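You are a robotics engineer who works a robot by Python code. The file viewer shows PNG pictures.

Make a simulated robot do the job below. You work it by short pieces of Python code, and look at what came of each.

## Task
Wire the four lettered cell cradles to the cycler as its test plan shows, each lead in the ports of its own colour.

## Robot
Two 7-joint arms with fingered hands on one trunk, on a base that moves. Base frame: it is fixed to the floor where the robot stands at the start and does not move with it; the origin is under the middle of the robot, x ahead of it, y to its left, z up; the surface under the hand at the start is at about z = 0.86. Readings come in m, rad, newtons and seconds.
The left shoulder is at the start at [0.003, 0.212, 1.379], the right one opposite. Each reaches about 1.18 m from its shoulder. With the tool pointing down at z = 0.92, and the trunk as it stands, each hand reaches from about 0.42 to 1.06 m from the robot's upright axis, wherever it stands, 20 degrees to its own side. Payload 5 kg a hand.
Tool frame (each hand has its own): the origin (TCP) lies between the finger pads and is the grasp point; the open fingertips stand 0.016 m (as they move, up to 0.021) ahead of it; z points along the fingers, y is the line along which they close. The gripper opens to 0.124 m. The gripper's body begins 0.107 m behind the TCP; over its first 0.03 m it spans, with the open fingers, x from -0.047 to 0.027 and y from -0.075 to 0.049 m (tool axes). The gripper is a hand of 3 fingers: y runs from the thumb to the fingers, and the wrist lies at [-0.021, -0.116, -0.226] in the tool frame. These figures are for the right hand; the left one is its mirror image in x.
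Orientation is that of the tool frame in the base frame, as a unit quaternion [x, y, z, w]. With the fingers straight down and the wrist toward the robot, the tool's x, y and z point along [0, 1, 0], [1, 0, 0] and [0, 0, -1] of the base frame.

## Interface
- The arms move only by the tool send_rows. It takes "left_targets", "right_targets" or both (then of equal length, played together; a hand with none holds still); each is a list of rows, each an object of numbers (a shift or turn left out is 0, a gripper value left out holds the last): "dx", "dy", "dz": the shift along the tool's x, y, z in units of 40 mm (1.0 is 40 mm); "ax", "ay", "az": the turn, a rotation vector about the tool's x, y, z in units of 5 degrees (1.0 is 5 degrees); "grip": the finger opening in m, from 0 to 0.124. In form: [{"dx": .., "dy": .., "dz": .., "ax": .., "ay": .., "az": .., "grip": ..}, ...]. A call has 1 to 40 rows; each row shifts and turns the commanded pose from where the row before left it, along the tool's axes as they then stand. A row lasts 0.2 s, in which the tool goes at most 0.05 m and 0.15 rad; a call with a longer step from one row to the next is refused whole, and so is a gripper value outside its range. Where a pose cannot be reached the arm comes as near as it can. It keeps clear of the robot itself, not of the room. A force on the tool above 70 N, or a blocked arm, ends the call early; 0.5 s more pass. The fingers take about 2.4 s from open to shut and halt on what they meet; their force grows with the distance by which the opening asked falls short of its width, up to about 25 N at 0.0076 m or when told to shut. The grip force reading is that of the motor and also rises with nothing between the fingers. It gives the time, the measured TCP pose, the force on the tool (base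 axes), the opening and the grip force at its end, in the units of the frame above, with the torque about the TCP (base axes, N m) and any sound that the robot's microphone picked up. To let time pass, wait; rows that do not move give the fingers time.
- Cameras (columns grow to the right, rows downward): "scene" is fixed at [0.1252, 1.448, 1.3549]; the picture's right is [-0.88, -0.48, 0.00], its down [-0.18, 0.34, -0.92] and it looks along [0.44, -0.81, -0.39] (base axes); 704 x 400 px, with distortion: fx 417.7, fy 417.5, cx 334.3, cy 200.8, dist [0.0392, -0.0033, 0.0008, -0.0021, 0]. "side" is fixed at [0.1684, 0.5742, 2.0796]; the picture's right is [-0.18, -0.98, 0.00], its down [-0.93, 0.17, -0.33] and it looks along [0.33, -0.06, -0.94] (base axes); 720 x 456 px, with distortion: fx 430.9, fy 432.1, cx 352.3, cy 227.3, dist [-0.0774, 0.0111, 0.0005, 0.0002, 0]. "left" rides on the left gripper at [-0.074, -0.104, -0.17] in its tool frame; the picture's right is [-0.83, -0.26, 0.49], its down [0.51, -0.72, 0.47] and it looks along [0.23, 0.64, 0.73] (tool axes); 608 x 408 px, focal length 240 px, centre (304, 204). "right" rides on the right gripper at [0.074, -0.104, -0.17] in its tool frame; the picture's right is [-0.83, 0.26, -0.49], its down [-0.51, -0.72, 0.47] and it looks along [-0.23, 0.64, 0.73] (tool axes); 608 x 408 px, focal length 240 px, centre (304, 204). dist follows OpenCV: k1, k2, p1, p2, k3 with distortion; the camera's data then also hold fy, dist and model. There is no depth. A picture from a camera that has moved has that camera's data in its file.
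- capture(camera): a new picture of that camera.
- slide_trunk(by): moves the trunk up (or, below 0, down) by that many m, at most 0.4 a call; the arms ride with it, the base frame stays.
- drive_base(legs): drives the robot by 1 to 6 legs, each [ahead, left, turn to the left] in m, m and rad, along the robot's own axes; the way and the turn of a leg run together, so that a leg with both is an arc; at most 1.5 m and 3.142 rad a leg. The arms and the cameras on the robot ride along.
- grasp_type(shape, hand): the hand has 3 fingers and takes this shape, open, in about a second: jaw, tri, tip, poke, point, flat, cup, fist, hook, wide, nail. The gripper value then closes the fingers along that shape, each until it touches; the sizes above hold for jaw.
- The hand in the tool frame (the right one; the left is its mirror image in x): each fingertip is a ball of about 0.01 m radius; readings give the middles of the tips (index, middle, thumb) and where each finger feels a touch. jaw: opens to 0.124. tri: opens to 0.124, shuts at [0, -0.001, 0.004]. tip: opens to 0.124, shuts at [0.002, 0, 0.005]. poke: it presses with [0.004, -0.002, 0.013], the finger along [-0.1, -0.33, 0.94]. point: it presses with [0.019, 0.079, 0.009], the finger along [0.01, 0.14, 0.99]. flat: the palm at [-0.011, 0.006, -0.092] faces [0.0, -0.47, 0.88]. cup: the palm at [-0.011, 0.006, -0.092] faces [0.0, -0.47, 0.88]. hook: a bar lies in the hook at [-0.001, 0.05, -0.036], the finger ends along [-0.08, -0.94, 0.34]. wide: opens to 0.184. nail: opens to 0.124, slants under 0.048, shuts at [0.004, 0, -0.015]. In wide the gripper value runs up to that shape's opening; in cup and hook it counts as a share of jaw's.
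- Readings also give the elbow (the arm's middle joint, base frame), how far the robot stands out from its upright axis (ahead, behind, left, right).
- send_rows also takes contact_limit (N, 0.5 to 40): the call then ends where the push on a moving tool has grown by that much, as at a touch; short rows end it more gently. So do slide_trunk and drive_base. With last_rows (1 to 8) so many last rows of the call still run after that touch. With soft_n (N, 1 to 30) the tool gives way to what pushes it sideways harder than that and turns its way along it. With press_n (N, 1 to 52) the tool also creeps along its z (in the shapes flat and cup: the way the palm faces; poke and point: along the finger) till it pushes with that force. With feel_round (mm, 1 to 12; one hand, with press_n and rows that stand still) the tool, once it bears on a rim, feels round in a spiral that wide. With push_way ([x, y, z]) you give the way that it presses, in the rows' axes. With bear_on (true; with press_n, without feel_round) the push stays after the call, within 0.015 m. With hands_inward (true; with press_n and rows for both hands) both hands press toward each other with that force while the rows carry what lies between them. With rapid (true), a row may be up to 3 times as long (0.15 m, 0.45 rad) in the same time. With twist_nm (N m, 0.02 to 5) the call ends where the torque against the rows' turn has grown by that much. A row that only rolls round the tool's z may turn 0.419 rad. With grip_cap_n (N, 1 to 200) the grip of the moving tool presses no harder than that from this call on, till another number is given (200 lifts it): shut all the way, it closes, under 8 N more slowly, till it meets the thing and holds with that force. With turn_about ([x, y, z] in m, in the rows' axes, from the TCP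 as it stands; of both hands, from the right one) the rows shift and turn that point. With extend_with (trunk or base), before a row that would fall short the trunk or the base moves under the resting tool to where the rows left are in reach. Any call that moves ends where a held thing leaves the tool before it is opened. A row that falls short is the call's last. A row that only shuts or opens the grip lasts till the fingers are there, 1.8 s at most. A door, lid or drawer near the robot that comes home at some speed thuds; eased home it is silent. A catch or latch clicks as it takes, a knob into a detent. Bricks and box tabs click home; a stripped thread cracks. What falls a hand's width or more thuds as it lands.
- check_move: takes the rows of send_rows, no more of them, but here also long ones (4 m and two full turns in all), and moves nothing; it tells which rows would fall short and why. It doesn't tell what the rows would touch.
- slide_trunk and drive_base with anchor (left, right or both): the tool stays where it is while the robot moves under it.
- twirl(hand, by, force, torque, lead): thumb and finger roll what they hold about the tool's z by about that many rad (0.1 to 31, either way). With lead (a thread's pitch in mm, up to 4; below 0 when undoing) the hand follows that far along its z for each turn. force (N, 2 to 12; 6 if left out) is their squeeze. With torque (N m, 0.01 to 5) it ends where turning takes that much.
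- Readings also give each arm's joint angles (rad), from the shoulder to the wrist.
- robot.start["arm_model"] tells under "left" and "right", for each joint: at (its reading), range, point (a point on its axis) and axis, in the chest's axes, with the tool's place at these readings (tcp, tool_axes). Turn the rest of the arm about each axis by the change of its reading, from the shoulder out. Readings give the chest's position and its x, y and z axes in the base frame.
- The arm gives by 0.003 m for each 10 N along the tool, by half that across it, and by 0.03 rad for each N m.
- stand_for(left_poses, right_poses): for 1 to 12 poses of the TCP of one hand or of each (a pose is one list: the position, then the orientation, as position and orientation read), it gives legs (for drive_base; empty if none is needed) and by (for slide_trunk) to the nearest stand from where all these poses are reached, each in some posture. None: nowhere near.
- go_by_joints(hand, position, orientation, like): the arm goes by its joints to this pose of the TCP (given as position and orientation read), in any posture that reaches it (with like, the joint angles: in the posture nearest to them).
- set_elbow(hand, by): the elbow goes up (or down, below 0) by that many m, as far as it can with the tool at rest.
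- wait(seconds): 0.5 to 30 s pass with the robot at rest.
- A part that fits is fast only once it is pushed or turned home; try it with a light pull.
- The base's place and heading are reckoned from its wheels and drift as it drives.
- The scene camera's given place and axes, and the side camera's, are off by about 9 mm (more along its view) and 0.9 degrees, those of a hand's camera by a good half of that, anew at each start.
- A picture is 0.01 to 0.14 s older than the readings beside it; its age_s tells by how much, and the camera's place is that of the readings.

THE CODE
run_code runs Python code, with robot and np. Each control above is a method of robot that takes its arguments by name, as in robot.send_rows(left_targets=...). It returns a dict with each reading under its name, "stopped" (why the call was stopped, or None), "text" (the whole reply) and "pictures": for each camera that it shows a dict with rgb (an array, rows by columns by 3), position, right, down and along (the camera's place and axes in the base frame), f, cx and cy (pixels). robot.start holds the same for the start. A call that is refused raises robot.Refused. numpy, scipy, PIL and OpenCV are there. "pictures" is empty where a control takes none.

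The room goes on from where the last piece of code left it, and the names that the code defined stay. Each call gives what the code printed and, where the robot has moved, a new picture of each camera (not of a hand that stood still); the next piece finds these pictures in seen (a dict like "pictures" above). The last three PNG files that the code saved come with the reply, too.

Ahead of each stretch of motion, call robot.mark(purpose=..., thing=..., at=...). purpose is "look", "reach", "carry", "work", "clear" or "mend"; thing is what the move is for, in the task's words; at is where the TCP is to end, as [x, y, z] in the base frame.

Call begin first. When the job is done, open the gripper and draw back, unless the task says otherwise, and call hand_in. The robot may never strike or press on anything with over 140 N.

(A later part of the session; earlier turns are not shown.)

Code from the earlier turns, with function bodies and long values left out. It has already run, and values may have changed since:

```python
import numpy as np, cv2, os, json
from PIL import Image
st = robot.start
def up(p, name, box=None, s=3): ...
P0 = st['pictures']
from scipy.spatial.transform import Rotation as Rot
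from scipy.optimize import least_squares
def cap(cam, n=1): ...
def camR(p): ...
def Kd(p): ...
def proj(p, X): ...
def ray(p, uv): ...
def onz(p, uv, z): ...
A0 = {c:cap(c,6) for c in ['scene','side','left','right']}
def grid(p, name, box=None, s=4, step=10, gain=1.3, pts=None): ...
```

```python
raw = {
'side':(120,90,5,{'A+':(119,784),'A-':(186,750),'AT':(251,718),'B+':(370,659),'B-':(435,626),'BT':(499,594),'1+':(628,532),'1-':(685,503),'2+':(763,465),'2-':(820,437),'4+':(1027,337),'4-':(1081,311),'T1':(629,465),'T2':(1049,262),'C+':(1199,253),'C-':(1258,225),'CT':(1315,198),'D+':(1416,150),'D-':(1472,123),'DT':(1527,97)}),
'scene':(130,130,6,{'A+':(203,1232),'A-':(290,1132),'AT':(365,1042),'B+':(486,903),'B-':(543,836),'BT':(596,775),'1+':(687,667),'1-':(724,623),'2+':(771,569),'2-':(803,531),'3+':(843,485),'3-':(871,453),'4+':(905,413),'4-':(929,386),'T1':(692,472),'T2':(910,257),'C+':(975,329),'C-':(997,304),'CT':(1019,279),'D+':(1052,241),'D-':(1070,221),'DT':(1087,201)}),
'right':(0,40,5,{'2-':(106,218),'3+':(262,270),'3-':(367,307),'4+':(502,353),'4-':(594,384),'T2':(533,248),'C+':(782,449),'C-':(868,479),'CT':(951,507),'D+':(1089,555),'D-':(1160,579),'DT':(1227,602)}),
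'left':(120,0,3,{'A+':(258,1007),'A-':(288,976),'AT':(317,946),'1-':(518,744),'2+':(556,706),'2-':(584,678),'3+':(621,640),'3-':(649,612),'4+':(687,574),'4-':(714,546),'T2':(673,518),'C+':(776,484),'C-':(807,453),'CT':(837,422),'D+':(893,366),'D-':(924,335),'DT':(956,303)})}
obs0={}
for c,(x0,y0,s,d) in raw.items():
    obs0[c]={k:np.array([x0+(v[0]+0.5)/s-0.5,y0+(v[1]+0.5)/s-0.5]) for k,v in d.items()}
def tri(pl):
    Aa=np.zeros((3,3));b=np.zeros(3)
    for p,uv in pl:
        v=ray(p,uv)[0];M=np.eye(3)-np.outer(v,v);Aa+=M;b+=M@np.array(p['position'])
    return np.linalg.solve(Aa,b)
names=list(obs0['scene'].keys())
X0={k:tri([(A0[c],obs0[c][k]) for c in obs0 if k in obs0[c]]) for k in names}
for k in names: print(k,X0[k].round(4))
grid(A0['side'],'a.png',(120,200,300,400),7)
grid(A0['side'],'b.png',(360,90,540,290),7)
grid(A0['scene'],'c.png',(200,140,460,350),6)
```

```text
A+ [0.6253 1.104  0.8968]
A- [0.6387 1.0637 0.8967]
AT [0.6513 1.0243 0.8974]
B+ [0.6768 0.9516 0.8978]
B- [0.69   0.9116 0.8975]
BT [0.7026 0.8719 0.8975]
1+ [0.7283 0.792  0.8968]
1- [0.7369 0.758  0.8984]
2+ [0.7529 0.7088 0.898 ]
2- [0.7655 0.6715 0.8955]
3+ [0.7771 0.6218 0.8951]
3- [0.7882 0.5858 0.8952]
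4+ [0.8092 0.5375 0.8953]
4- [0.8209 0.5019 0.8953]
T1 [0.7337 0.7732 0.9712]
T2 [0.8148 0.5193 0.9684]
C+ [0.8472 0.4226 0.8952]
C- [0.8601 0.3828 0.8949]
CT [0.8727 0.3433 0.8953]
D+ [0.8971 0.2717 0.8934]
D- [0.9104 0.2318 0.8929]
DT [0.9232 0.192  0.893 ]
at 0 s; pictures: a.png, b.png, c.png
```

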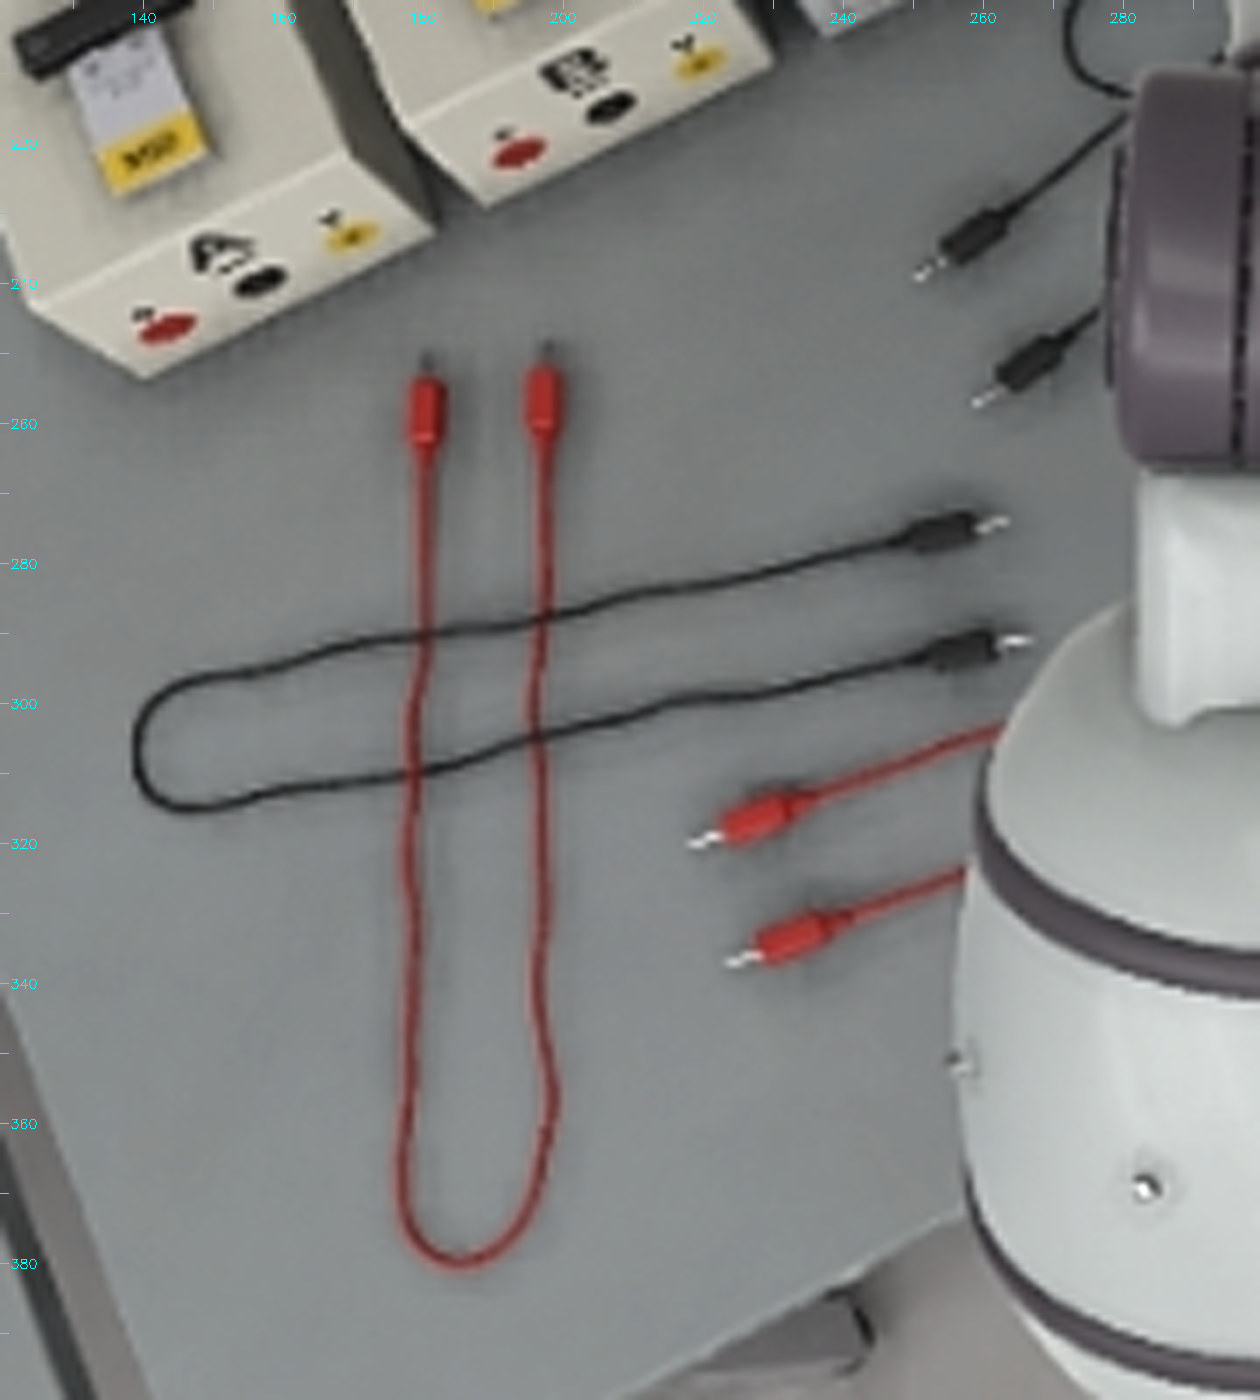

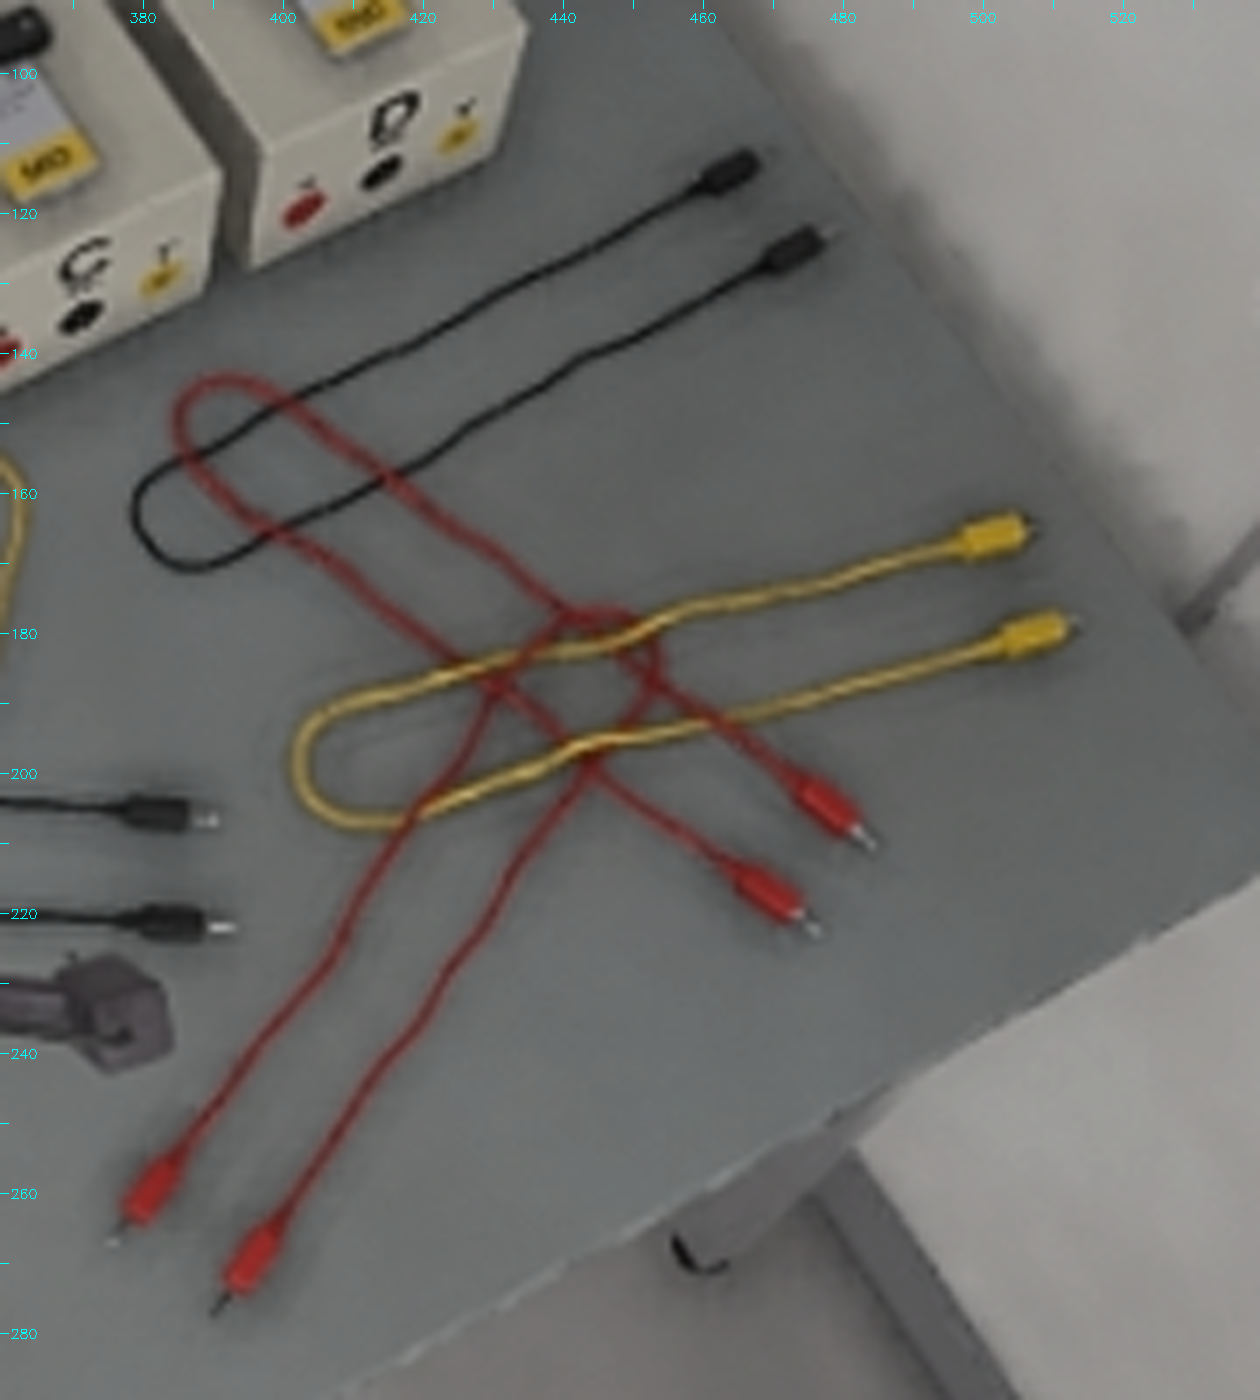

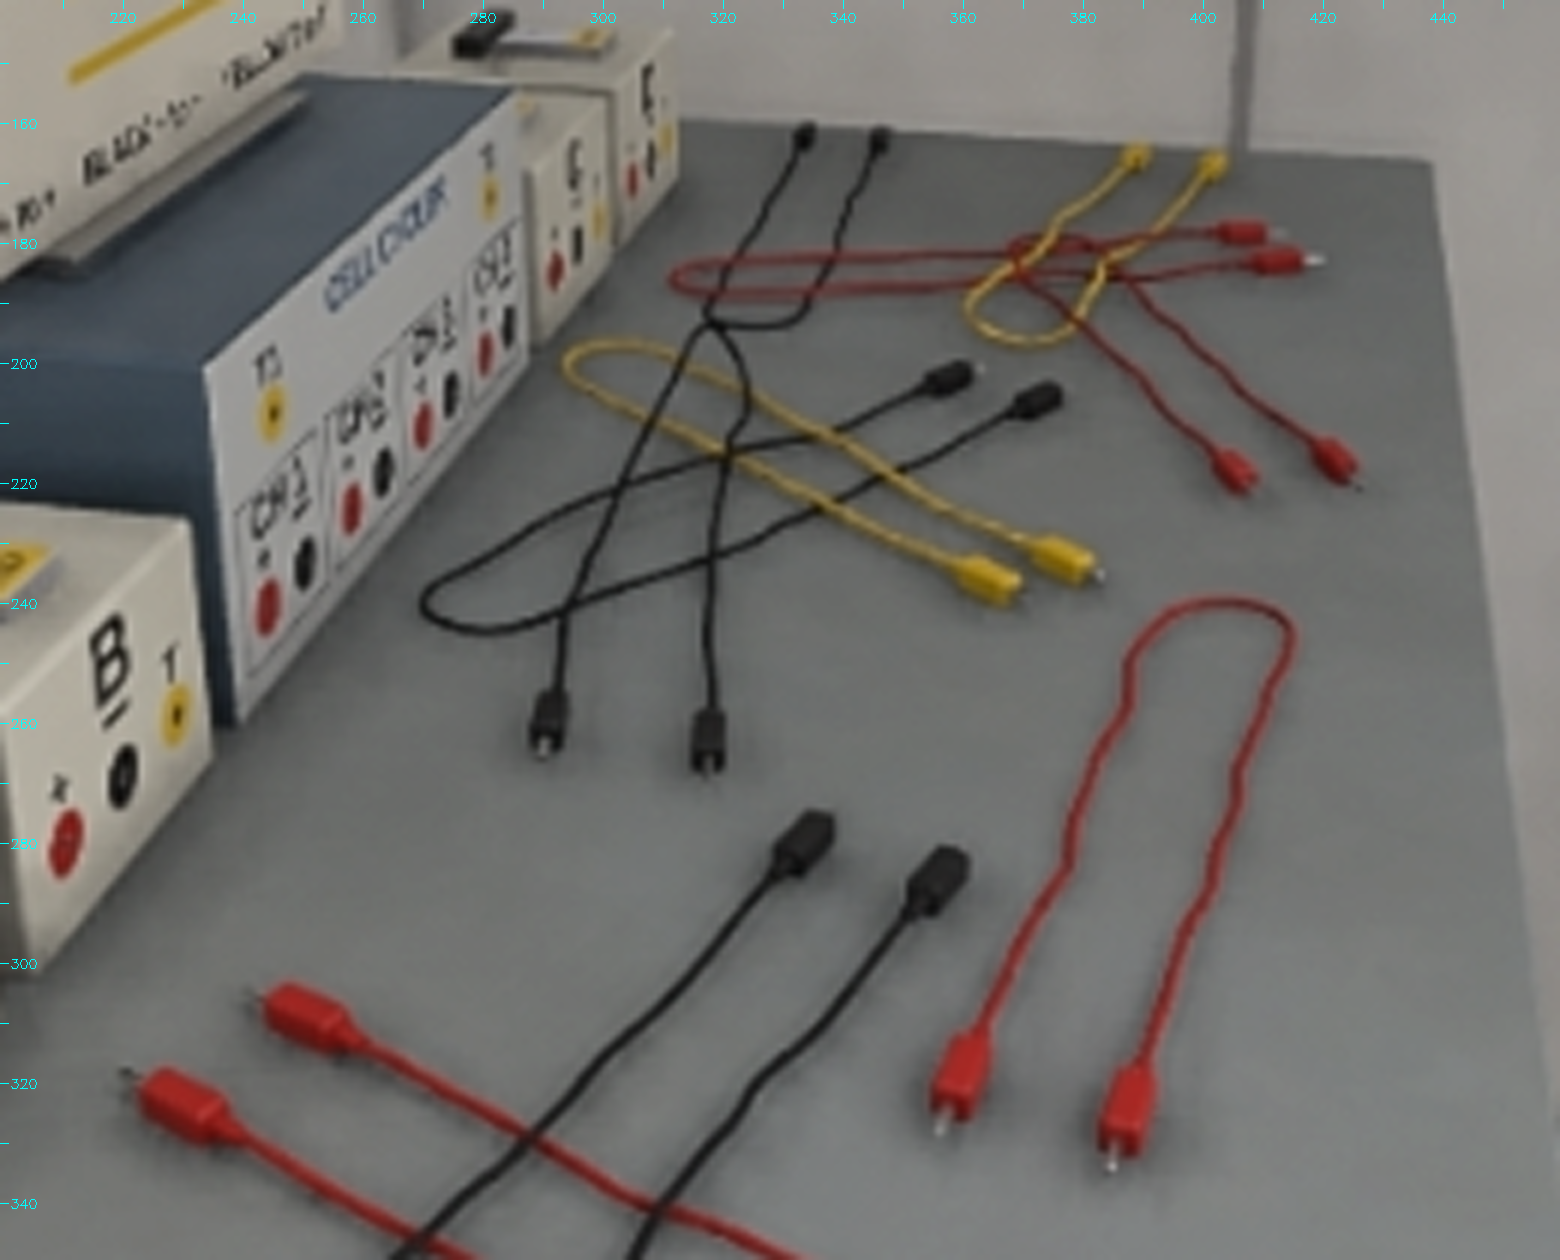

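```python
def addobs(c,x0,y0,s,d):
    for k,v in d.items(): obs0[c][k]=np.array([x0+(v[0]+0.5)/s-0.5,y0+(v[1]+0.5)/s-0.5])
addobs('side',120,200,7,dict(R1a=(427,412),R1b=(544,402),K1a=(946,531),K1b=(966,650),R2a=(755,819),R2b=(792,938),K2a=(973,238),K2b=(1029,365)))
addobs('side',360,90,7,dict(K4a=(732,172),K4b=(794,250),Y2a=(993,534),Y2b=(1037,632),R4a=(828,804),R4b=(769,893),R3a=(149,1193),R3b=(250,1261),K3a=(160,815),K3b=(175,922)))
addobs('scene',200,140,6,dict(R1a=(181,1105),R1b=(305,1016),K1a=(805,843),K1b=(938,879),R2a=(961,1078),R2b=(1127,1110),K2a=(549,720),K2b=(708,740),Y1a=(988,581),Y1b=(1062,559),K3a=(949,379),K3b=(1038,400),R3a=(1235,471),R3b=(1335,459),R4a=(1243,231),R4b=(1277,261),Y2a=(1136,157),Y2b=(1211,165),K4a=(805,136),K4b=(880,141)))
addobs('right',0,40,5,dict(K3a=(510,785),K3b=(400,870),R4a=(1060,1183),R4b=(945,1218),Y2a=(1353,1085),Y2b=(1326,1170),K4a=(1377,765),K4b=(1376,829)))
addobs('left',120,0,3,dict(R1a=(357,1022),R1b=(400,1004),Y1a=(793,897),Y1b=(847,903),K3a=(945,654),K3b=(982,708),R3a=(1045,872),R3b=(1143,903),R4a=(1417,491),R4b=(1410,556),Y2a=(1425,308),K4a=(1113,251),K4b=(1171,261)))
ports=names; allk=list(obs0['scene'].keys()); plugs=[k for k in allk if k not in ports]
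X0={k:tri([(A0[c],obs0[c][k]) for c in obs0 if k in obs0[c]]) for k in allk}
cams=['scene','side','left','right']
def corr(p,d):
    # d: rot (3) and shift (3) in camera axes
    R=camR(p); q=dict(p)
    R2=Rot.from_rotvec(d[:3]).as_matrix().T@R
    q['right'],q['down'],q['along']=R2
    q['position']=np.array(p['position'])+d[3:6]@R
    return q
sig={'scene':(0.009,0.007),'side':(0.009,0.007),'left':(0.005,0.003),'right':(0.005,0.003)}
def resid(x):
    D=x[:24].reshape(4,6); zp,zl=x[24:26]; X=x[26:].reshape(-1,3); r=[]
    for i,c in enumerate(cams):
        q=corr(A0[c],D[i]); ks=[k for k in allk if k in obs0[c]]
        uv=proj(q,X[[allk.index(k) for k in ks]])
        r+=list(((uv-np.array([obs0[c][k] for k in ks]))/0.3).ravel())
        r+=list(D[i,:3]/sig[c][0])+list(D[i,3:]/sig[c][1])
    for j,k in enumerate(allk):
        if k in plugs: r.append((X[j,2]-zp)/0.0004)
        elif k not in('T1','T2'): r.append((X[j,2]-zl)/0.0005)
    return np.array(r)
x0=np.r_[np.zeros(24),0.867,0.896,np.array([X0[k] for k in allk]).ravel()]
s=least_squares(resid,x0); x=s.x
print(np.sqrt(np.mean(s.fun**2)), x[24:26]); Dc={c:x[6*i:6*i+6] for i,c in enumerate(cams)}
for c in cams: print(c,np.degrees(Dc[c][:3]).round(2),(Dc[c][3:]*1000).round(1))
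X1={k:x[26:].reshape(-1,3)[j] for j,k in enumerate(allk)}
PP=np.array([X1[k] for k in ports]); m=PP[:,:2].mean(0); vv=np.linalg.svd(PP[:,:2]-m)[2][0]; vv*=np.sign(vv[1]); uu=np.array([vv[1],-vv[0]])
th=np.arctan2(uu[1],uu[0]); print('heading',np.degrees(th),m)
for k in allk: print(k,X1[k].round(4),np.round([(X1[k][:2]-m)@uu,(X1[k][:2]-m)@vv],4))
print('robot in bench frame',(-m)@uu,(-m)@vv)
def topview(p,z,name=None,ur=(-0.55,0.25),vr=(-0.75,0.75),res=0.001,gain=1.4):
    U,V=np.meshgrid(np.arange(ur[1],ur[0],-res),np.arange(vr[1],vr[0],-res),indexing='ij')
    W=np.stack([m[0]+U*uu[0]+V*vv[0],m[1]+U*uu[1]+V*vv[1],np.full(U.shape,z)],-1).reshape(-1,3)
    uv=proj(p,W); dep=(W-p['position'])@np.array(p['along']); uv[dep<0.02]=-10
    uv=uv.reshape(U.shape+(2,)).astype(np.float32)
    im=cv2.remap(p['rgb'],uv[...,0],uv[...,1],cv2.INTER_CUBIC)
    im=np.clip(im*gain,0,255).astype(np.uint8)
    for v in np.arange(np.ceil(vr[0]*10)/10,vr[1],0.1):
        X=int((vr[1]-v)/res); cv2.line(im,(X,0),(X,10),(0,255,255)); cv2.putText(im,'%.1f'%v,(X-12,24),0,0.45,(0,255,255))
    for u in np.arange(np.ceil(ur[0]*10)/10,ur[1],0.1):
        Y=int((ur[1]-u)/res); cv2.line(im,(0,Y),(10,Y),(0,255,255)); cv2.putText(im,'%.1f'%u,(12,Y+5),0,0.45,(0,255,255))
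    if name: Image.fromarray(im).save(name)
    return im
C0={c:corr(A0[c],Dc[c]) for c in cams}
topview(C0['side'],x[24]-0.004,'a.png');topview(C0['left'],x[24]-0.004,'b.png');topview(C0['scene'],x[24]-0.004,'c.png')
```

```text
0.47061199531458464 [0.86571462 0.89421019]
scene [ 0.75 -0.64 -0.31] [-4.1 13.4  3.9]
side [-0.21 -0.01  0.11] [-3.2  4.2  5.8]
left [ 0.05 -0.13  0.32] [-0.8 -3.1 -2.1]
right [ 0.56 -0.05  0.12] [-0.3  0.8 -1.2]
heading 18.201755864064825 [0.77748745 0.65335022]
A+ [0.627  1.1104 0.8943] [-2.000e-04  4.812e-01]
A- [0.6405 1.0701 0.8941] [0.     0.4387]
AT [0.6537 1.0307 0.8943] [3.000e-04 3.971e-01]
B+ [0.677  0.9586 0.8942] [-1.000e-04  3.213e-01]
B- [0.6904 0.9188 0.8942] [2.000e-04 2.793e-01]
BT [0.7033 0.8791 0.8942] [1.000e-04 2.376e-01]
1+ [0.7295 0.7995 0.8942] [1.000e-04 1.539e-01]
1- [0.7415 0.7636 0.8943] [0.0002 0.116 ]
2+ [0.7576 0.7141 0.8942] [0.0001 0.0639]
2- [0.7692 0.6777 0.8943] [-0.0003  0.0257]
3+ [0.7858 0.6284 0.8942] [ 0.0001 -0.0263]
3- [0.7973 0.5921 0.8943] [-0.0003 -0.0644]
4+ [0.8136 0.543  0.8942] [-0.0002 -0.1161]
4- [0.8254 0.5073 0.8943] [-1.000e-04 -1.537e-01]
T1 [0.7356 0.781  0.9674] [0.     0.1344]
T2 [0.8194 0.5248 0.9671] [-0.0004 -0.1352]
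C+ [0.8519 0.4277 0.8943] [ 2.000e-04 -2.376e-01]
C- [0.8648 0.3878 0.8943] [-0.     -0.2795]
CT [0.8778 0.3482 0.8944] [ 0.     -0.3213]
D+ [0.9015 0.2767 0.894 ] [ 2.000e-04 -3.966e-01]
D- [0.9146 0.237  0.894 ] [ 2.000e-04 -4.383e-01]
DT [0.9275 0.1971 0.8941] [-0.     -0.4802]
R1a [0.581  1.0138 0.8658] [-0.074   0.4038]
R1b [0.5774 0.9633 0.8656] [-0.0933  0.3569]
K1a [0.4905 0.8035 0.8655] [-0.2257  0.2323]
K1b [0.4404 0.8011 0.8656] [-0.274   0.2456]
R2a [0.3877 0.8923 0.8657] [-0.2957  0.3487]
R2b [0.3388 0.8821 0.8658] [-0.3453  0.3543]
K2a [0.6149 0.7778 0.8657] [-0.1156  0.1691]
K2b [0.5551 0.7612 0.8656] [-0.1776  0.1719]
Y1a [0.52   0.5931 0.8657] [-0.2634  0.0232]
Y1b [0.5012 0.5597 0.8658] [-0.2917 -0.0026]
K3a [0.6337 0.4004 0.8659] [-0.2156 -0.1954]
K3b [0.5829 0.404  0.8659] [-0.2628 -0.1761]
R3a [0.4693 0.4375 0.8658] [-0.3602 -0.1087]
R3b [0.4335 0.4024 0.8658] [-0.4052 -0.1309]
R4a [0.5836 0.1113 0.8658] [-0.3535 -0.4544]
R4b [0.5492 0.1475 0.8656] [-0.3748 -0.4092]
Y2a [ 6.969e-01 -1.000e-04  8.656e-01] [-0.2807 -0.5956]
Y2b [ 0.6472 -0.0044  0.8657] [-0.3292 -0.5841]
K4a [0.903  0.0651 0.8657] [-0.0645 -0.598 ]
K4b [0.8569 0.0489 0.8656] [-0.1133 -0.599 ]
robot in bench frame -0.9426670154174188 -0.3777990843149002
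at 0 s; pictures: a.png, b.png, c.png
```

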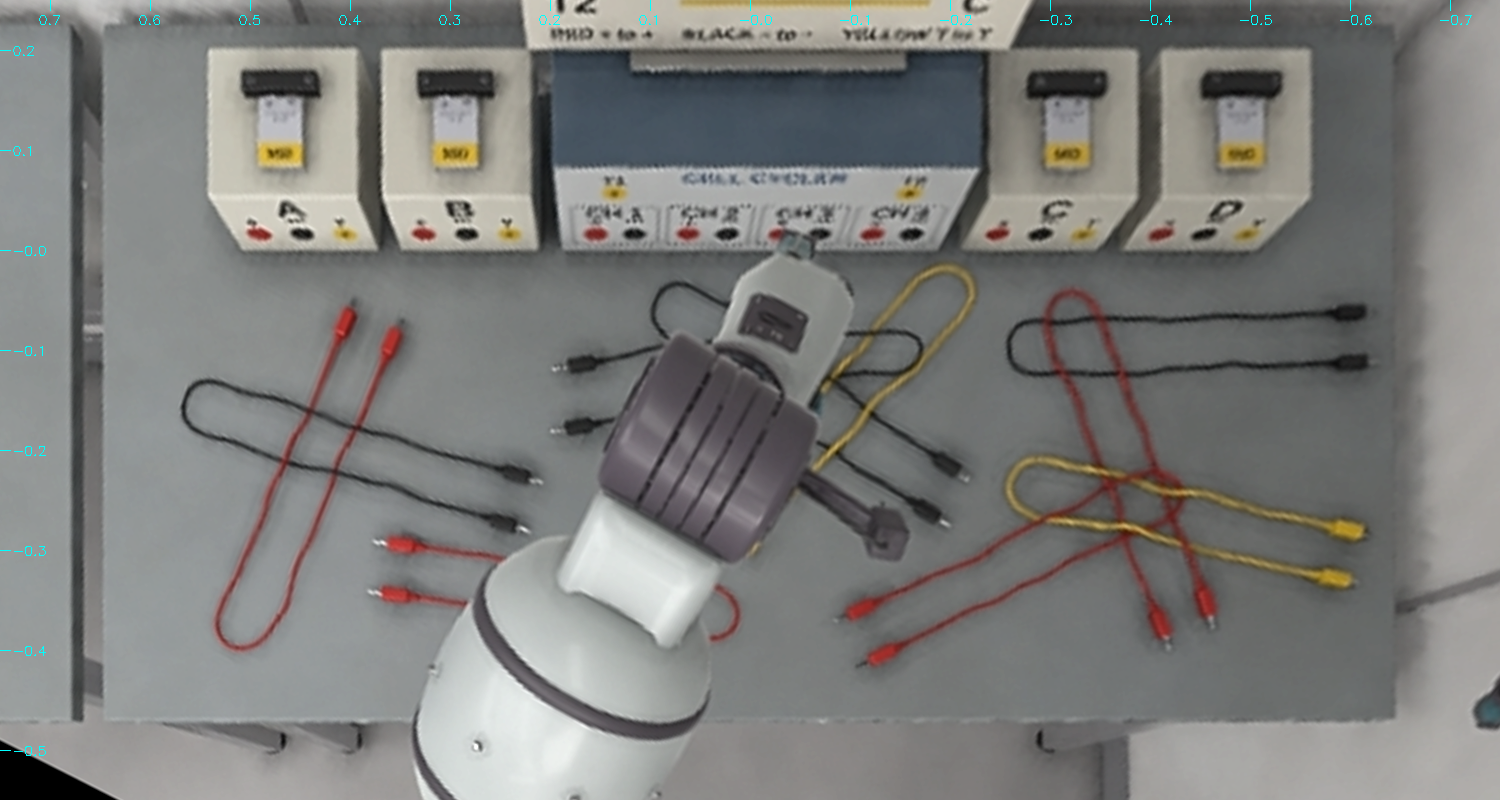

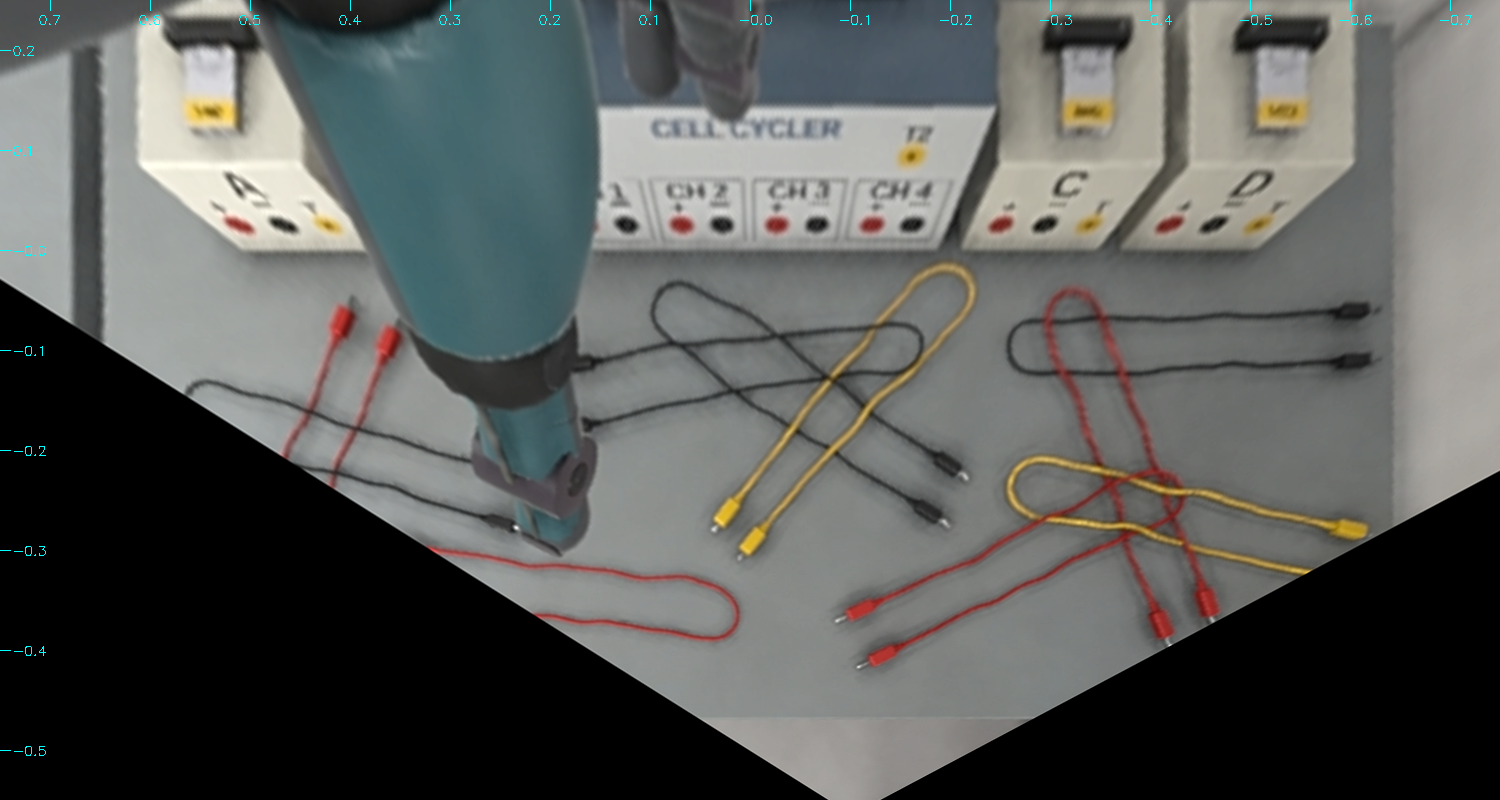

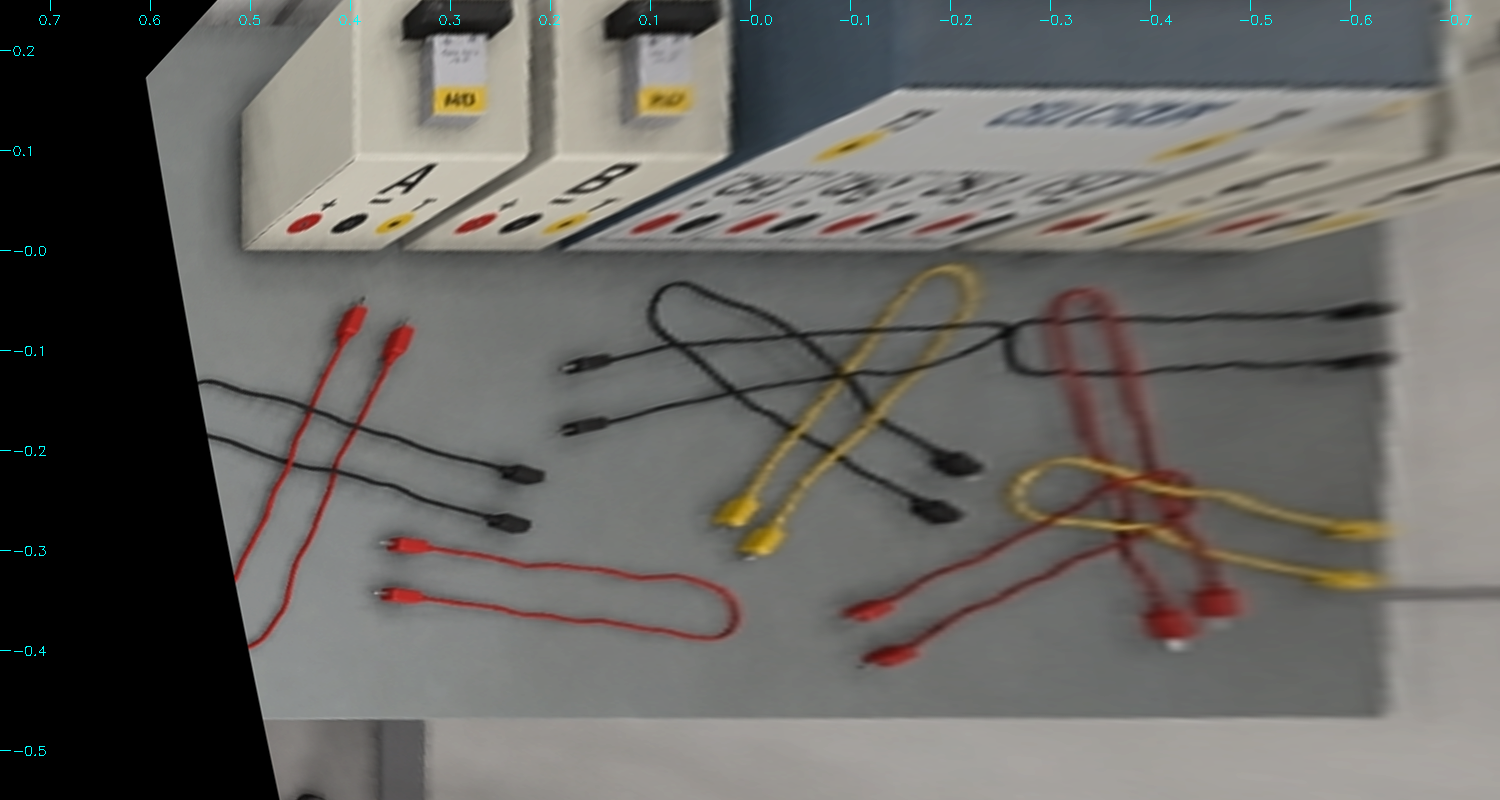

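```python
def toB(X):
    X=np.atleast_2d(X); d=X[:,:2]-m
    return np.c_[d@uu,d@vv,X[:,2]]
grid(A0['side'],'a.png',(400,20,720,456),3,step=20)
grid(A0['scene'],'b.png',(380,0,704,400),3,step=20,gain=1.6)
for nm,uv in dict(base1=(480,256),base2=(546,354),base3=(472,261),base4=(536,358),foot=(458,268),foot2=(238,392),foot3=(213,405)).items():
    print(nm,toB(onz(C0['side'],uv,0.0)).round(3), toB(onz(C0['side'],uv,0.08)).round(3))
def px(x0,y0,s,X,Y): return np.array([x0+(X+0.5)/s-0.5,y0+(Y+0.5)/s-0.5])
pairs={'cyc top L':(px(120,90,5,524,478),px(130,130,6,626,428)),'cyc top R':(px(120,90,5,1127,190),px(130,130,6,935,150)),
'cyc bot L':(px(120,90,5,592,578),px(130,130,6,661,783)),'A top L':(px(120,90,5,20,765),px(130,130,6,100,1095)),'A bot L':(px(120,90,5,104,820),px(130,130,6,160,1400)),
'plan TL':(px(80,0,3,238,272),px(40,20,3,368,74)),'plan TR':(px(80,0,3,752,56),px(40,20,3,630,64)),'plan BL':(px(80,0,3,373,478),px(40,20,3,433,528)),
'K2 loop':(px(120,90,5,1185,460),px(200,140,6,715,322))}
for k,(a,b) in pairs.items(): print(k,toB(tri([(C0['side'],a),(C0['scene'],b)])).round(4))
```

```text
base1 [[-0.408 -0.717  0.   ]] [[-0.416 -0.685  0.08 ]]
base2 [[-0.959 -0.725  0.   ]] [[-0.946 -0.693  0.08 ]]
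base3 [[-0.41  -0.667  0.   ]] [[-0.418 -0.637  0.08 ]]
base4 [[-0.95  -0.673  0.   ]] [[-0.937 -0.642  0.08 ]]
foot [[-0.406 -0.586  0.   ]] [[-0.414 -0.559  0.08 ]]
foot2 [[-0.411  0.61   0.   ]] [[-0.418  0.591  0.08 ]]
foot3 [[-0.408  0.735  0.   ]] [[-0.416  0.711  0.08 ]]
cyc top L [[-3.0000e-04  1.8780e-01  1.0067e+00]]
cyc top R [[ 7.0000e-04 -1.8780e-01  1.0053e+00]]
cyc bot L [[-5.000e-04  1.866e-01  8.618e-01]]
A top L [[0.0032 0.5073 0.9576]]
A bot L [[3.000e-04 5.071e-01 8.621e-01]]
plan TL [[0.1009 0.2058 1.3175]]
plan TR [[ 0.0954 -0.2077  1.3169]]
plan BL [[0.0991 0.2071 1.0173]]
K2 loop [[-0.1126 -0.1596  0.8987]]
at 0 s; pictures: a.png, b.png
```

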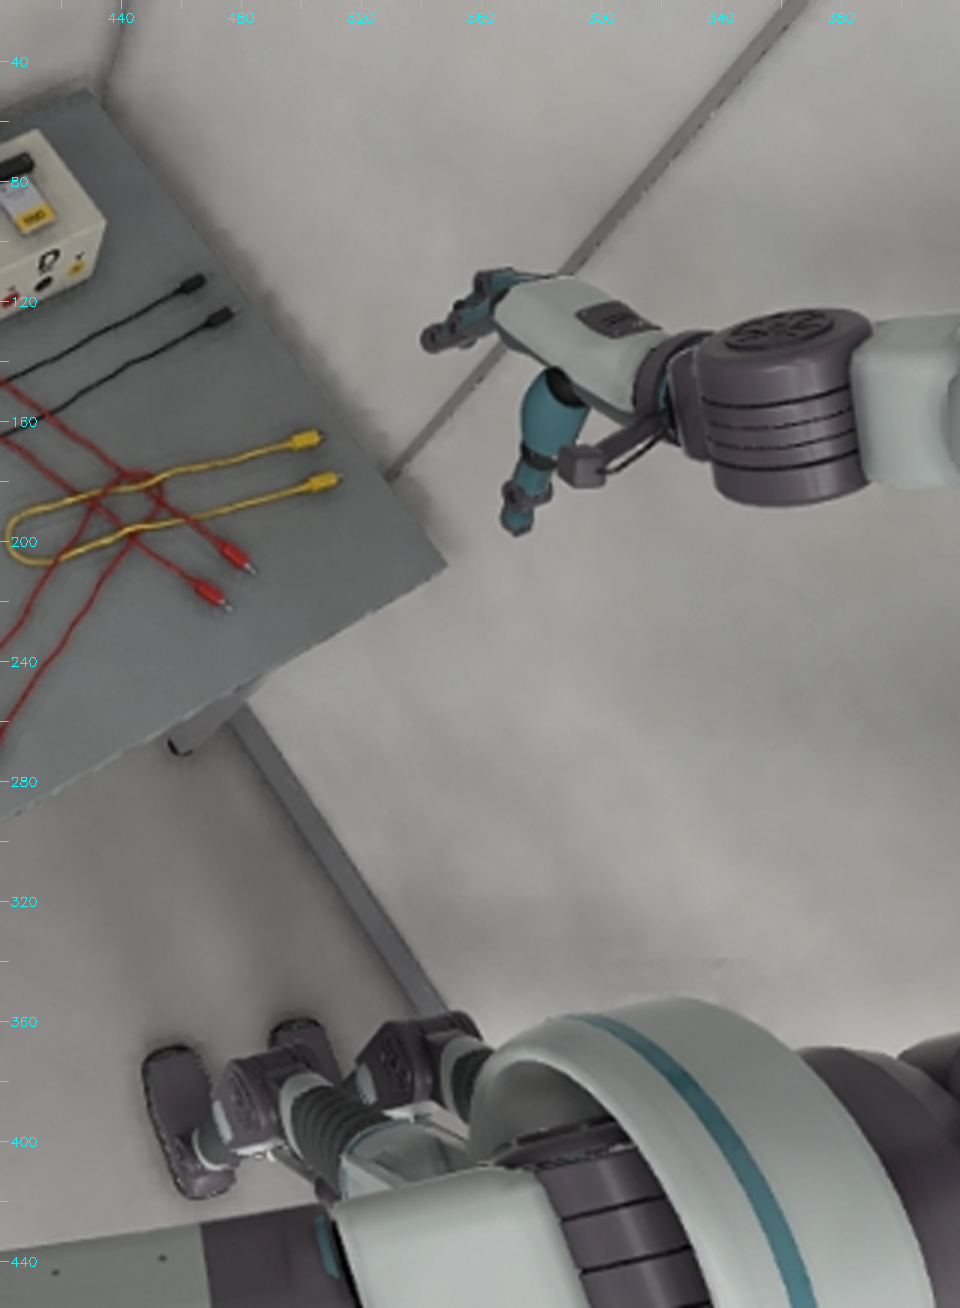

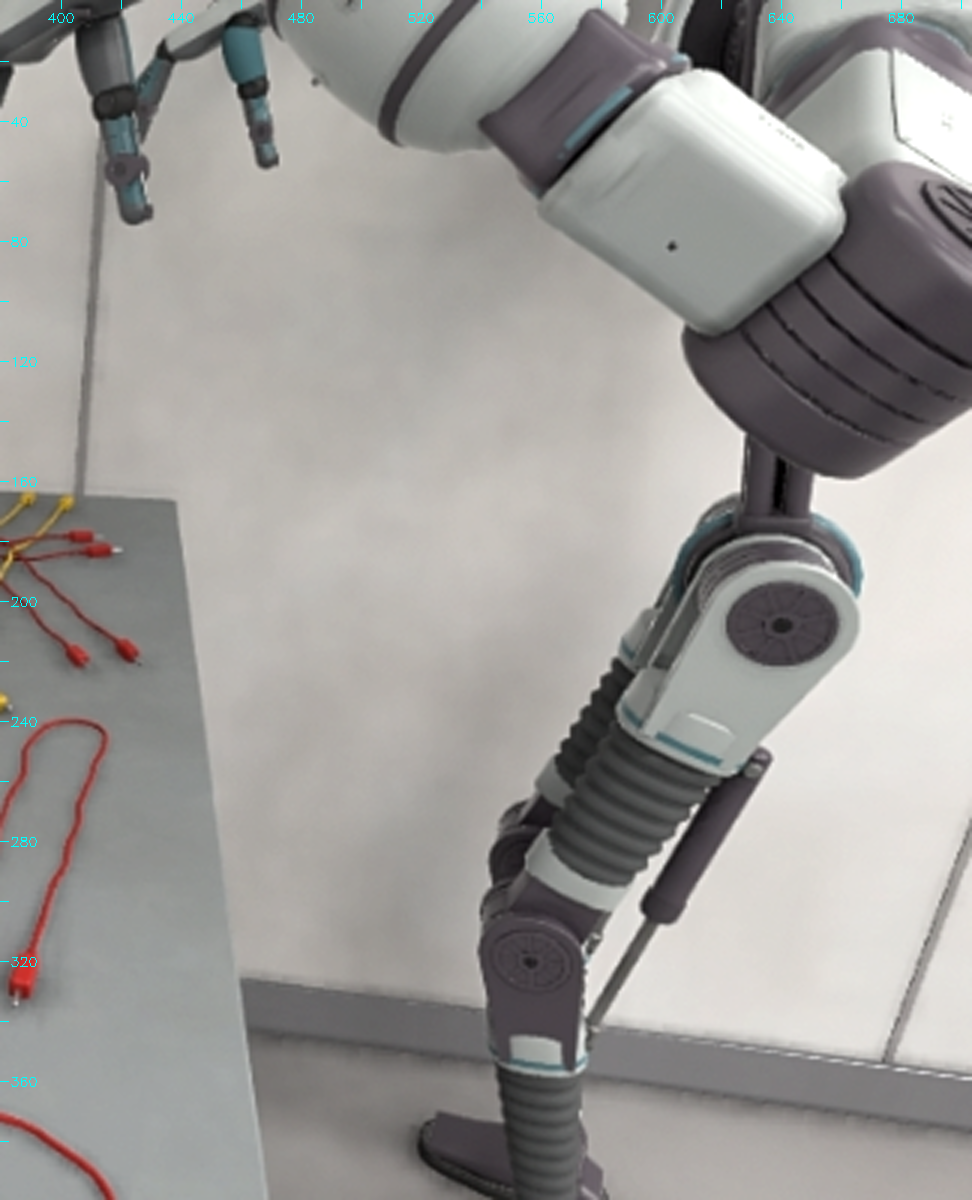

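```python
AM=robot.start['arm_model']
def fk(hand,q,full=False):
    a=AM[hand]; R=np.eye(3); t=np.zeros(3); pts=[]; axs=[]
    for i in range(7):
        p=np.array(a['point'][i]); w=np.array(a['axis'][i]); w=w/np.linalg.norm(w)
        pts.append(R@p+t); axs.append(R@w)
        Ri=Rot.from_rotvec(w*(q[i]-a['at'][i])).as_matrix()
        t=R@(p-Ri@p)+t; R=R@Ri
    P=R@np.array(a['tcp'])+t; T=R@np.array(a['tool_axes']).T
    return (P,T,np.array(pts),np.array(axs)) if full else (P,T)
def ik(hand,P,T,q0,qrest=None,it=60,wn=0.15):
    rg=np.array(AM[hand]['range']); q=np.array(q0,float)
    for k in range(it):
        p,t,pts,axs=fk(hand,q,True)
        e=np.r_[P-p,0.3*Rot.from_matrix(T@t.T).as_rotvec()]
        J=np.vstack([np.cross(axs,p-pts).T,0.3*axs.T])
        Jp=J.T@np.linalg.inv(J@J.T+1e-4*np.eye(6))
        dq=Jp@e
        if qrest is not None and k<it-8:
            mid=rg.mean(1); hw=(rg[:,1]-rg[:,0])/2; z=(q-mid)/hw
            g=-(z**5)*2+0.3*(qrest-q)*np.array([1,1,1,0,0.2,0.2,0.1])
            dq+=wn*(np.eye(7)-Jp@J)@g
        n=np.abs(dq).max()
        if n>0.4: dq*=0.4/n
        q=np.clip(q+dq,rg[:,0]+0.02,rg[:,1]-0.02)
        if qrest is None and np.linalg.norm(e)<1e-5: break
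    p,t=fk(hand,q)
    return q,np.linalg.norm(np.r_[P-p,0.3*Rot.from_matrix(T@t.T).as_rotvec()])
def toolR(hand,yaw,tilt):
    p=np.array([np.cos(yaw),np.sin(yaw),0]); upv=np.array([0,0,1.])
    z=np.sin(tilt)*p-np.cos(tilt)*upv; x=np.cos(tilt)*p+np.sin(tilt)*upv
    if hand=='left': x=-x
    return np.c_[x,np.cross(z,x),z]
Rch0=np.array(robot.start['chest axes']).T
def chest_at(u,v,h,dz=0):
    Rz=Rot.from_euler('z',h).as_matrix()
    return np.array([u,v,0])+Rz@np.array([-0.0152,0.0024,1.3823+dz]), Rz@Rch0
XB={k:toB(X1[k])[0] for k in allk}
az0=dict(R1=-20,K1=-105,R2=85,K2=100,K3=-122,Y1=145,R3=115,R4=-165,Y2=-100,K4=-88)
qrest=np.array([0.5,0.6,0.0,1.3,0,0,0])
def test(hand,stand,items,tilt=35):
    c,Rc=chest_at(*stand)
    P=np.array([-0.03,0.0,0.894]); T=toolR(hand,0,np.radians(tilt))
    best=None
    for s5 in(-1.5,0,1.5):
      for s7 in (-1.5,1.5):
        for s6 in(-1,1):
          q,e=ik(hand,Rc.T@(P-c),Rc.T@T,[0.5,0.6,0,1.3,s5,s6,s7],qrest)
          if e<1e-3: print('   seed',q.round(2))
test('right',(-0.75,0.25,0),[]); print(); test('left',(-0.75,-0.2,0),[])
```

```text
seed [ 1.35  0.69 -1.8   1.73 -2.66  1.65 -0.11]
   seed [ 0.37  0.   -0.16  1.73 -0.69 -1.51  1.82]
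   seed [ 0.36 -0.12 -0.04  1.73  2.35  1.42 -1.42]
   seed [ 0.37  0.   -0.16  1.73 -0.69 -1.51  1.82]
   seed [ 0.37  0.   -0.16  1.73 -0.69 -1.51  1.82]
   seed [ 0.37  0.   -0.16  1.73 -0.69 -1.51  1.82]
   seed [ 0.36 -0.12 -0.04  1.73  2.35  1.42 -1.42]
   seed [ 0.37  0.   -0.16  1.73 -0.69 -1.51  1.82]
   seed [ 0.36 -0.12 -0.04  1.73  2.35  1.42 -1.42]

   seed [ 1.4   0.58 -1.87  1.7  -2.59  1.69 -0.03]
   seed [ 0.38 -0.04 -0.23  1.7  -0.75 -1.55  1.87]
   seed [ 0.36 -0.15 -0.13  1.7   2.3   1.46 -1.36]
   seed [ 0.38 -0.04 -0.23  1.7  -0.75 -1.55  1.87]
   seed [ 0.38 -0.04 -0.23  1.7  -0.75 -1.55  1.87]
   seed [ 0.38 -0.04 -0.23  1.7  -0.75 -1.55  1.87]
   seed [ 0.36 -0.15 -0.13  1.7   2.3   1.46 -1.36]
   seed [ 0.38 -0.04 -0.23  1.7  -0.75 -1.55  1.87]
   seed [ 0.36 -0.15 -0.13  1.7   2.3   1.46 -1.36]
at 0 s; pictures: none, as the robot has not moved
```

```python
def solve(hand,stand,P,T,q0=None):
    c,Rc=chest_at(*stand); best=None
    seeds=[q0] if q0 is not None else [[0.5,0.7,0.0,1.5,s5,-1.3,s7] for s5,s7 in((-1.0,1.7),(0.6,0),(2,-1.5))]
    rg=np.array(AM[hand]['range'])
    for sd in seeds:
        q,e=ik(hand,Rc.T@(P-c),Rc.T@T,sd,qrest,it=40)
        mg=np.minimum(q-rg[:,0],rg[:,1]-q).min()
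        sc=e*1000-mg+(q[5]>0)*1
        if best is None or sc<best[0]: best=(sc,q,e,mg)
    _,q,e,mg=best
    pts=fk(hand,q,True)[2]@Rc.T+c
    return q,e,mg,pts[3],pts[5]
def report(hand,stand,picks,pts_,tilt=35):
    print(hand,stand)
    for k in picks+pts_:
        if k in pts_: P=XB[k]+[-0.015,0,0]; yaw=0
        else: P=XB[k]+[0,0,0.004]; yaw=np.radians(az0[k[:2]])
        q,e,mg,el,wr=solve(hand,stand,P,toolR(hand,yaw,np.radians(tilt)))
        print('  %-4s'%k,'e%.3f'%e,'mg%.2f'%mg,q.round(2),'el',el.round(2),'wr',wr.round(2))
report('right',(-0.75,0.27,0),['K1a','R1a','R2b','K2a','Y1b','R3b'],['A+','B+','1+','3-','T1','2+','D+'])
report('left',(-0.75,0.27,0),['K1a','R1a'],['A+','B-','1-','3-'])
report('left',(-0.75,-0.2,0),['K3a','R3b','R4a','Y2a','K4a'],['2+','4-','CT','D-','T2'])
```

```text
right (-0.75, 0.27, 0)
  K1a  e0.000 mg0.05 [ 1.27  0.21 -1.66  1.19  1.77 -1.95 -1.59] el [-0.31 -0.    1.18] wr [-0.08  0.34  1.04]
  R1a  e0.036 mg0.02 [ 0.63 -0.38 -0.59  1.05 -0.87 -1.96  2.6 ] el [-0.5   0.26  1.01] wr [-0.16  0.54  1.03]
  R2b  e0.000 mg0.26 [-0.01  0.35 -0.68  2.25 -0.   -1.09  1.11] el [-0.78 -0.08  0.92] wr [-0.47  0.22  1.04]
  K2a  e0.000 mg0.75 [ 0.41  0.59 -0.48  1.76  0.96 -0.92  0.47] el [-0.6  -0.19  1.  ] wr [-0.2   0.    1.04]
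  Y1b  e0.000 mg0.66 [ 0.26  0.87 -0.33  1.72  1.7  -1.35 -0.53] el [-0.67 -0.3   1.07] wr [-0.24 -0.18  1.04]
  R3b  e0.000 mg0.59 [-0.38  0.7   0.42  1.93  1.6  -1.28 -0.4 ] el [-0.89 -0.26  1.05] wr [-0.45 -0.31  1.04]
  A+   e0.026 mg0.02 [ 0.77 -0.38 -0.74  0.95 -0.68 -1.78  2.47] el [-0.46  0.26  1.05] wr [-0.15  0.58  1.06]
  B+   e0.000 mg0.15 [ 0.55 -0.26 -0.52  1.36 -0.85 -1.71  2.17] el [-0.52  0.2   0.98] wr [-0.16  0.44  1.07]
  1+   e0.000 mg0.29 [ 0.44 -0.11 -0.33  1.59 -0.8  -1.6   1.96] el [-0.56  0.12  0.94] wr [-0.16  0.27  1.07]
  3-   e0.000 mg0.48 [ 0.39  0.08 -0.06  1.7  -0.59 -1.44  1.75] el [-0.58  0.03  0.93] wr [-0.16  0.05  1.07]
  T1   e0.000 mg0.28 [ 0.48 -0.13 -0.28  1.71 -0.81 -1.67  1.82] el [-0.54  0.13  0.95] wr [-0.16  0.25  1.14]
  2+   e0.000 mg0.37 [ 0.41 -0.03 -0.22  1.66 -0.73 -1.53  1.87] el [-0.57  0.08  0.93] wr [-0.16  0.18  1.07]
  D+   e0.000 mg0.83 [ 0.44  0.43  0.24  1.42 -0.19 -1.14  1.53] el [-0.57 -0.15  0.98] wr [-0.16 -0.28  1.07]
left (-0.75, 0.27, 0)
  K1a  e0.000 mg0.53 [ 0.31  0.48 -0.62  1.98  0.67 -0.98  0.66] el [-0.63  0.68  0.96] wr [-0.3   0.4   1.04]
  R1a  e0.000 mg0.46 [ 0.26  0.05 -0.35  1.84 -0.57 -1.41  1.73] el [-0.65  0.5   0.91] wr [-0.25  0.35  1.04]
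  A+   e0.000 mg0.37 [ 0.41 -0.03 -0.22  1.67 -0.73 -1.53  1.87] el [-0.57  0.46  0.93] wr [-0.16  0.37  1.07]
  B-   e0.000 mg0.20 [ 0.51 -0.21 -0.46  1.45 -0.85 -1.67  2.09] el [-0.54  0.37  0.96] wr [-0.16  0.16  1.07]
  1-   e0.000 mg0.04 [ 0.67 -0.36 -0.65  1.11 -0.79 -1.76  2.35] el [-0.49  0.3   1.02] wr [-0.16  0.    1.07]
  3-   e0.253 mg0.02 [ 1.   -0.38 -0.93  0.48 -0.41 -1.74  2.72] el [-0.4   0.28  1.12] wr [-0.08 -0.    1.  ]
left (-0.75, -0.2, 0)
  K3a  e0.000 mg0.66 [ 0.43  0.56 -0.63  1.85  1.11 -1.01  0.24] el [-0.59  0.25  0.99] wr [-0.24 -0.01  1.04]
  R3b  e0.000 mg0.20 [ 1.1   0.46 -1.57  1.73  1.77 -1.8  -1.15] el [-0.38  0.2   1.13] wr [-0.24 -0.22  1.04]
  R4a  e0.000 mg0.55 [ 0.64  0.15 -0.98  1.63  1.22 -1.28 -0.12] el [-0.49  0.06  0.98] wr [-0.24 -0.3   1.04]
  Y2a  e0.000 mg0.33 [ 0.46 -0.07 -1.04  1.66  0.03 -1.06  1.17] el [-0.57 -0.05  0.94] wr [-0.37 -0.43  1.04]
  K4a  e0.000 mg0.23 [ 0.77 -0.18 -0.97  1.18  0.09 -0.9   1.32] el [-0.45 -0.1   1.02] wr [-0.19 -0.46  1.04]
  2+   e0.000 mg0.41 [ 0.4   0.01 -0.15  1.69 -0.68 -1.49  1.82] el [-0.58  0.01  0.93] wr [-0.16 -0.05  1.07]
  4-   e0.000 mg0.23 [ 0.48 -0.17 -0.42  1.51 -0.84 -1.65  2.05] el [-0.55 -0.08  0.95] wr [-0.16 -0.27  1.07]
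  CT   e0.000 mg0.07 [ 0.63 -0.33 -0.61  1.19 -0.82 -1.74  2.29] el [-0.5  -0.16  1.01] wr [-0.16 -0.44  1.07]
  D-   e0.065 mg0.02 [ 0.84 -0.38 -0.81  0.83 -0.6  -1.78  2.55] el [-0.44 -0.19  1.07] wr [-0.14 -0.51  1.04]
  T2   e0.000 mg0.21 [ 0.51 -0.19 -0.38  1.63 -0.86 -1.72  1.9 ] el [-0.53 -0.09  0.96] wr [-0.16 -0.25  1.14]
at 0 s; pictures: none, as the robot has not moved
```

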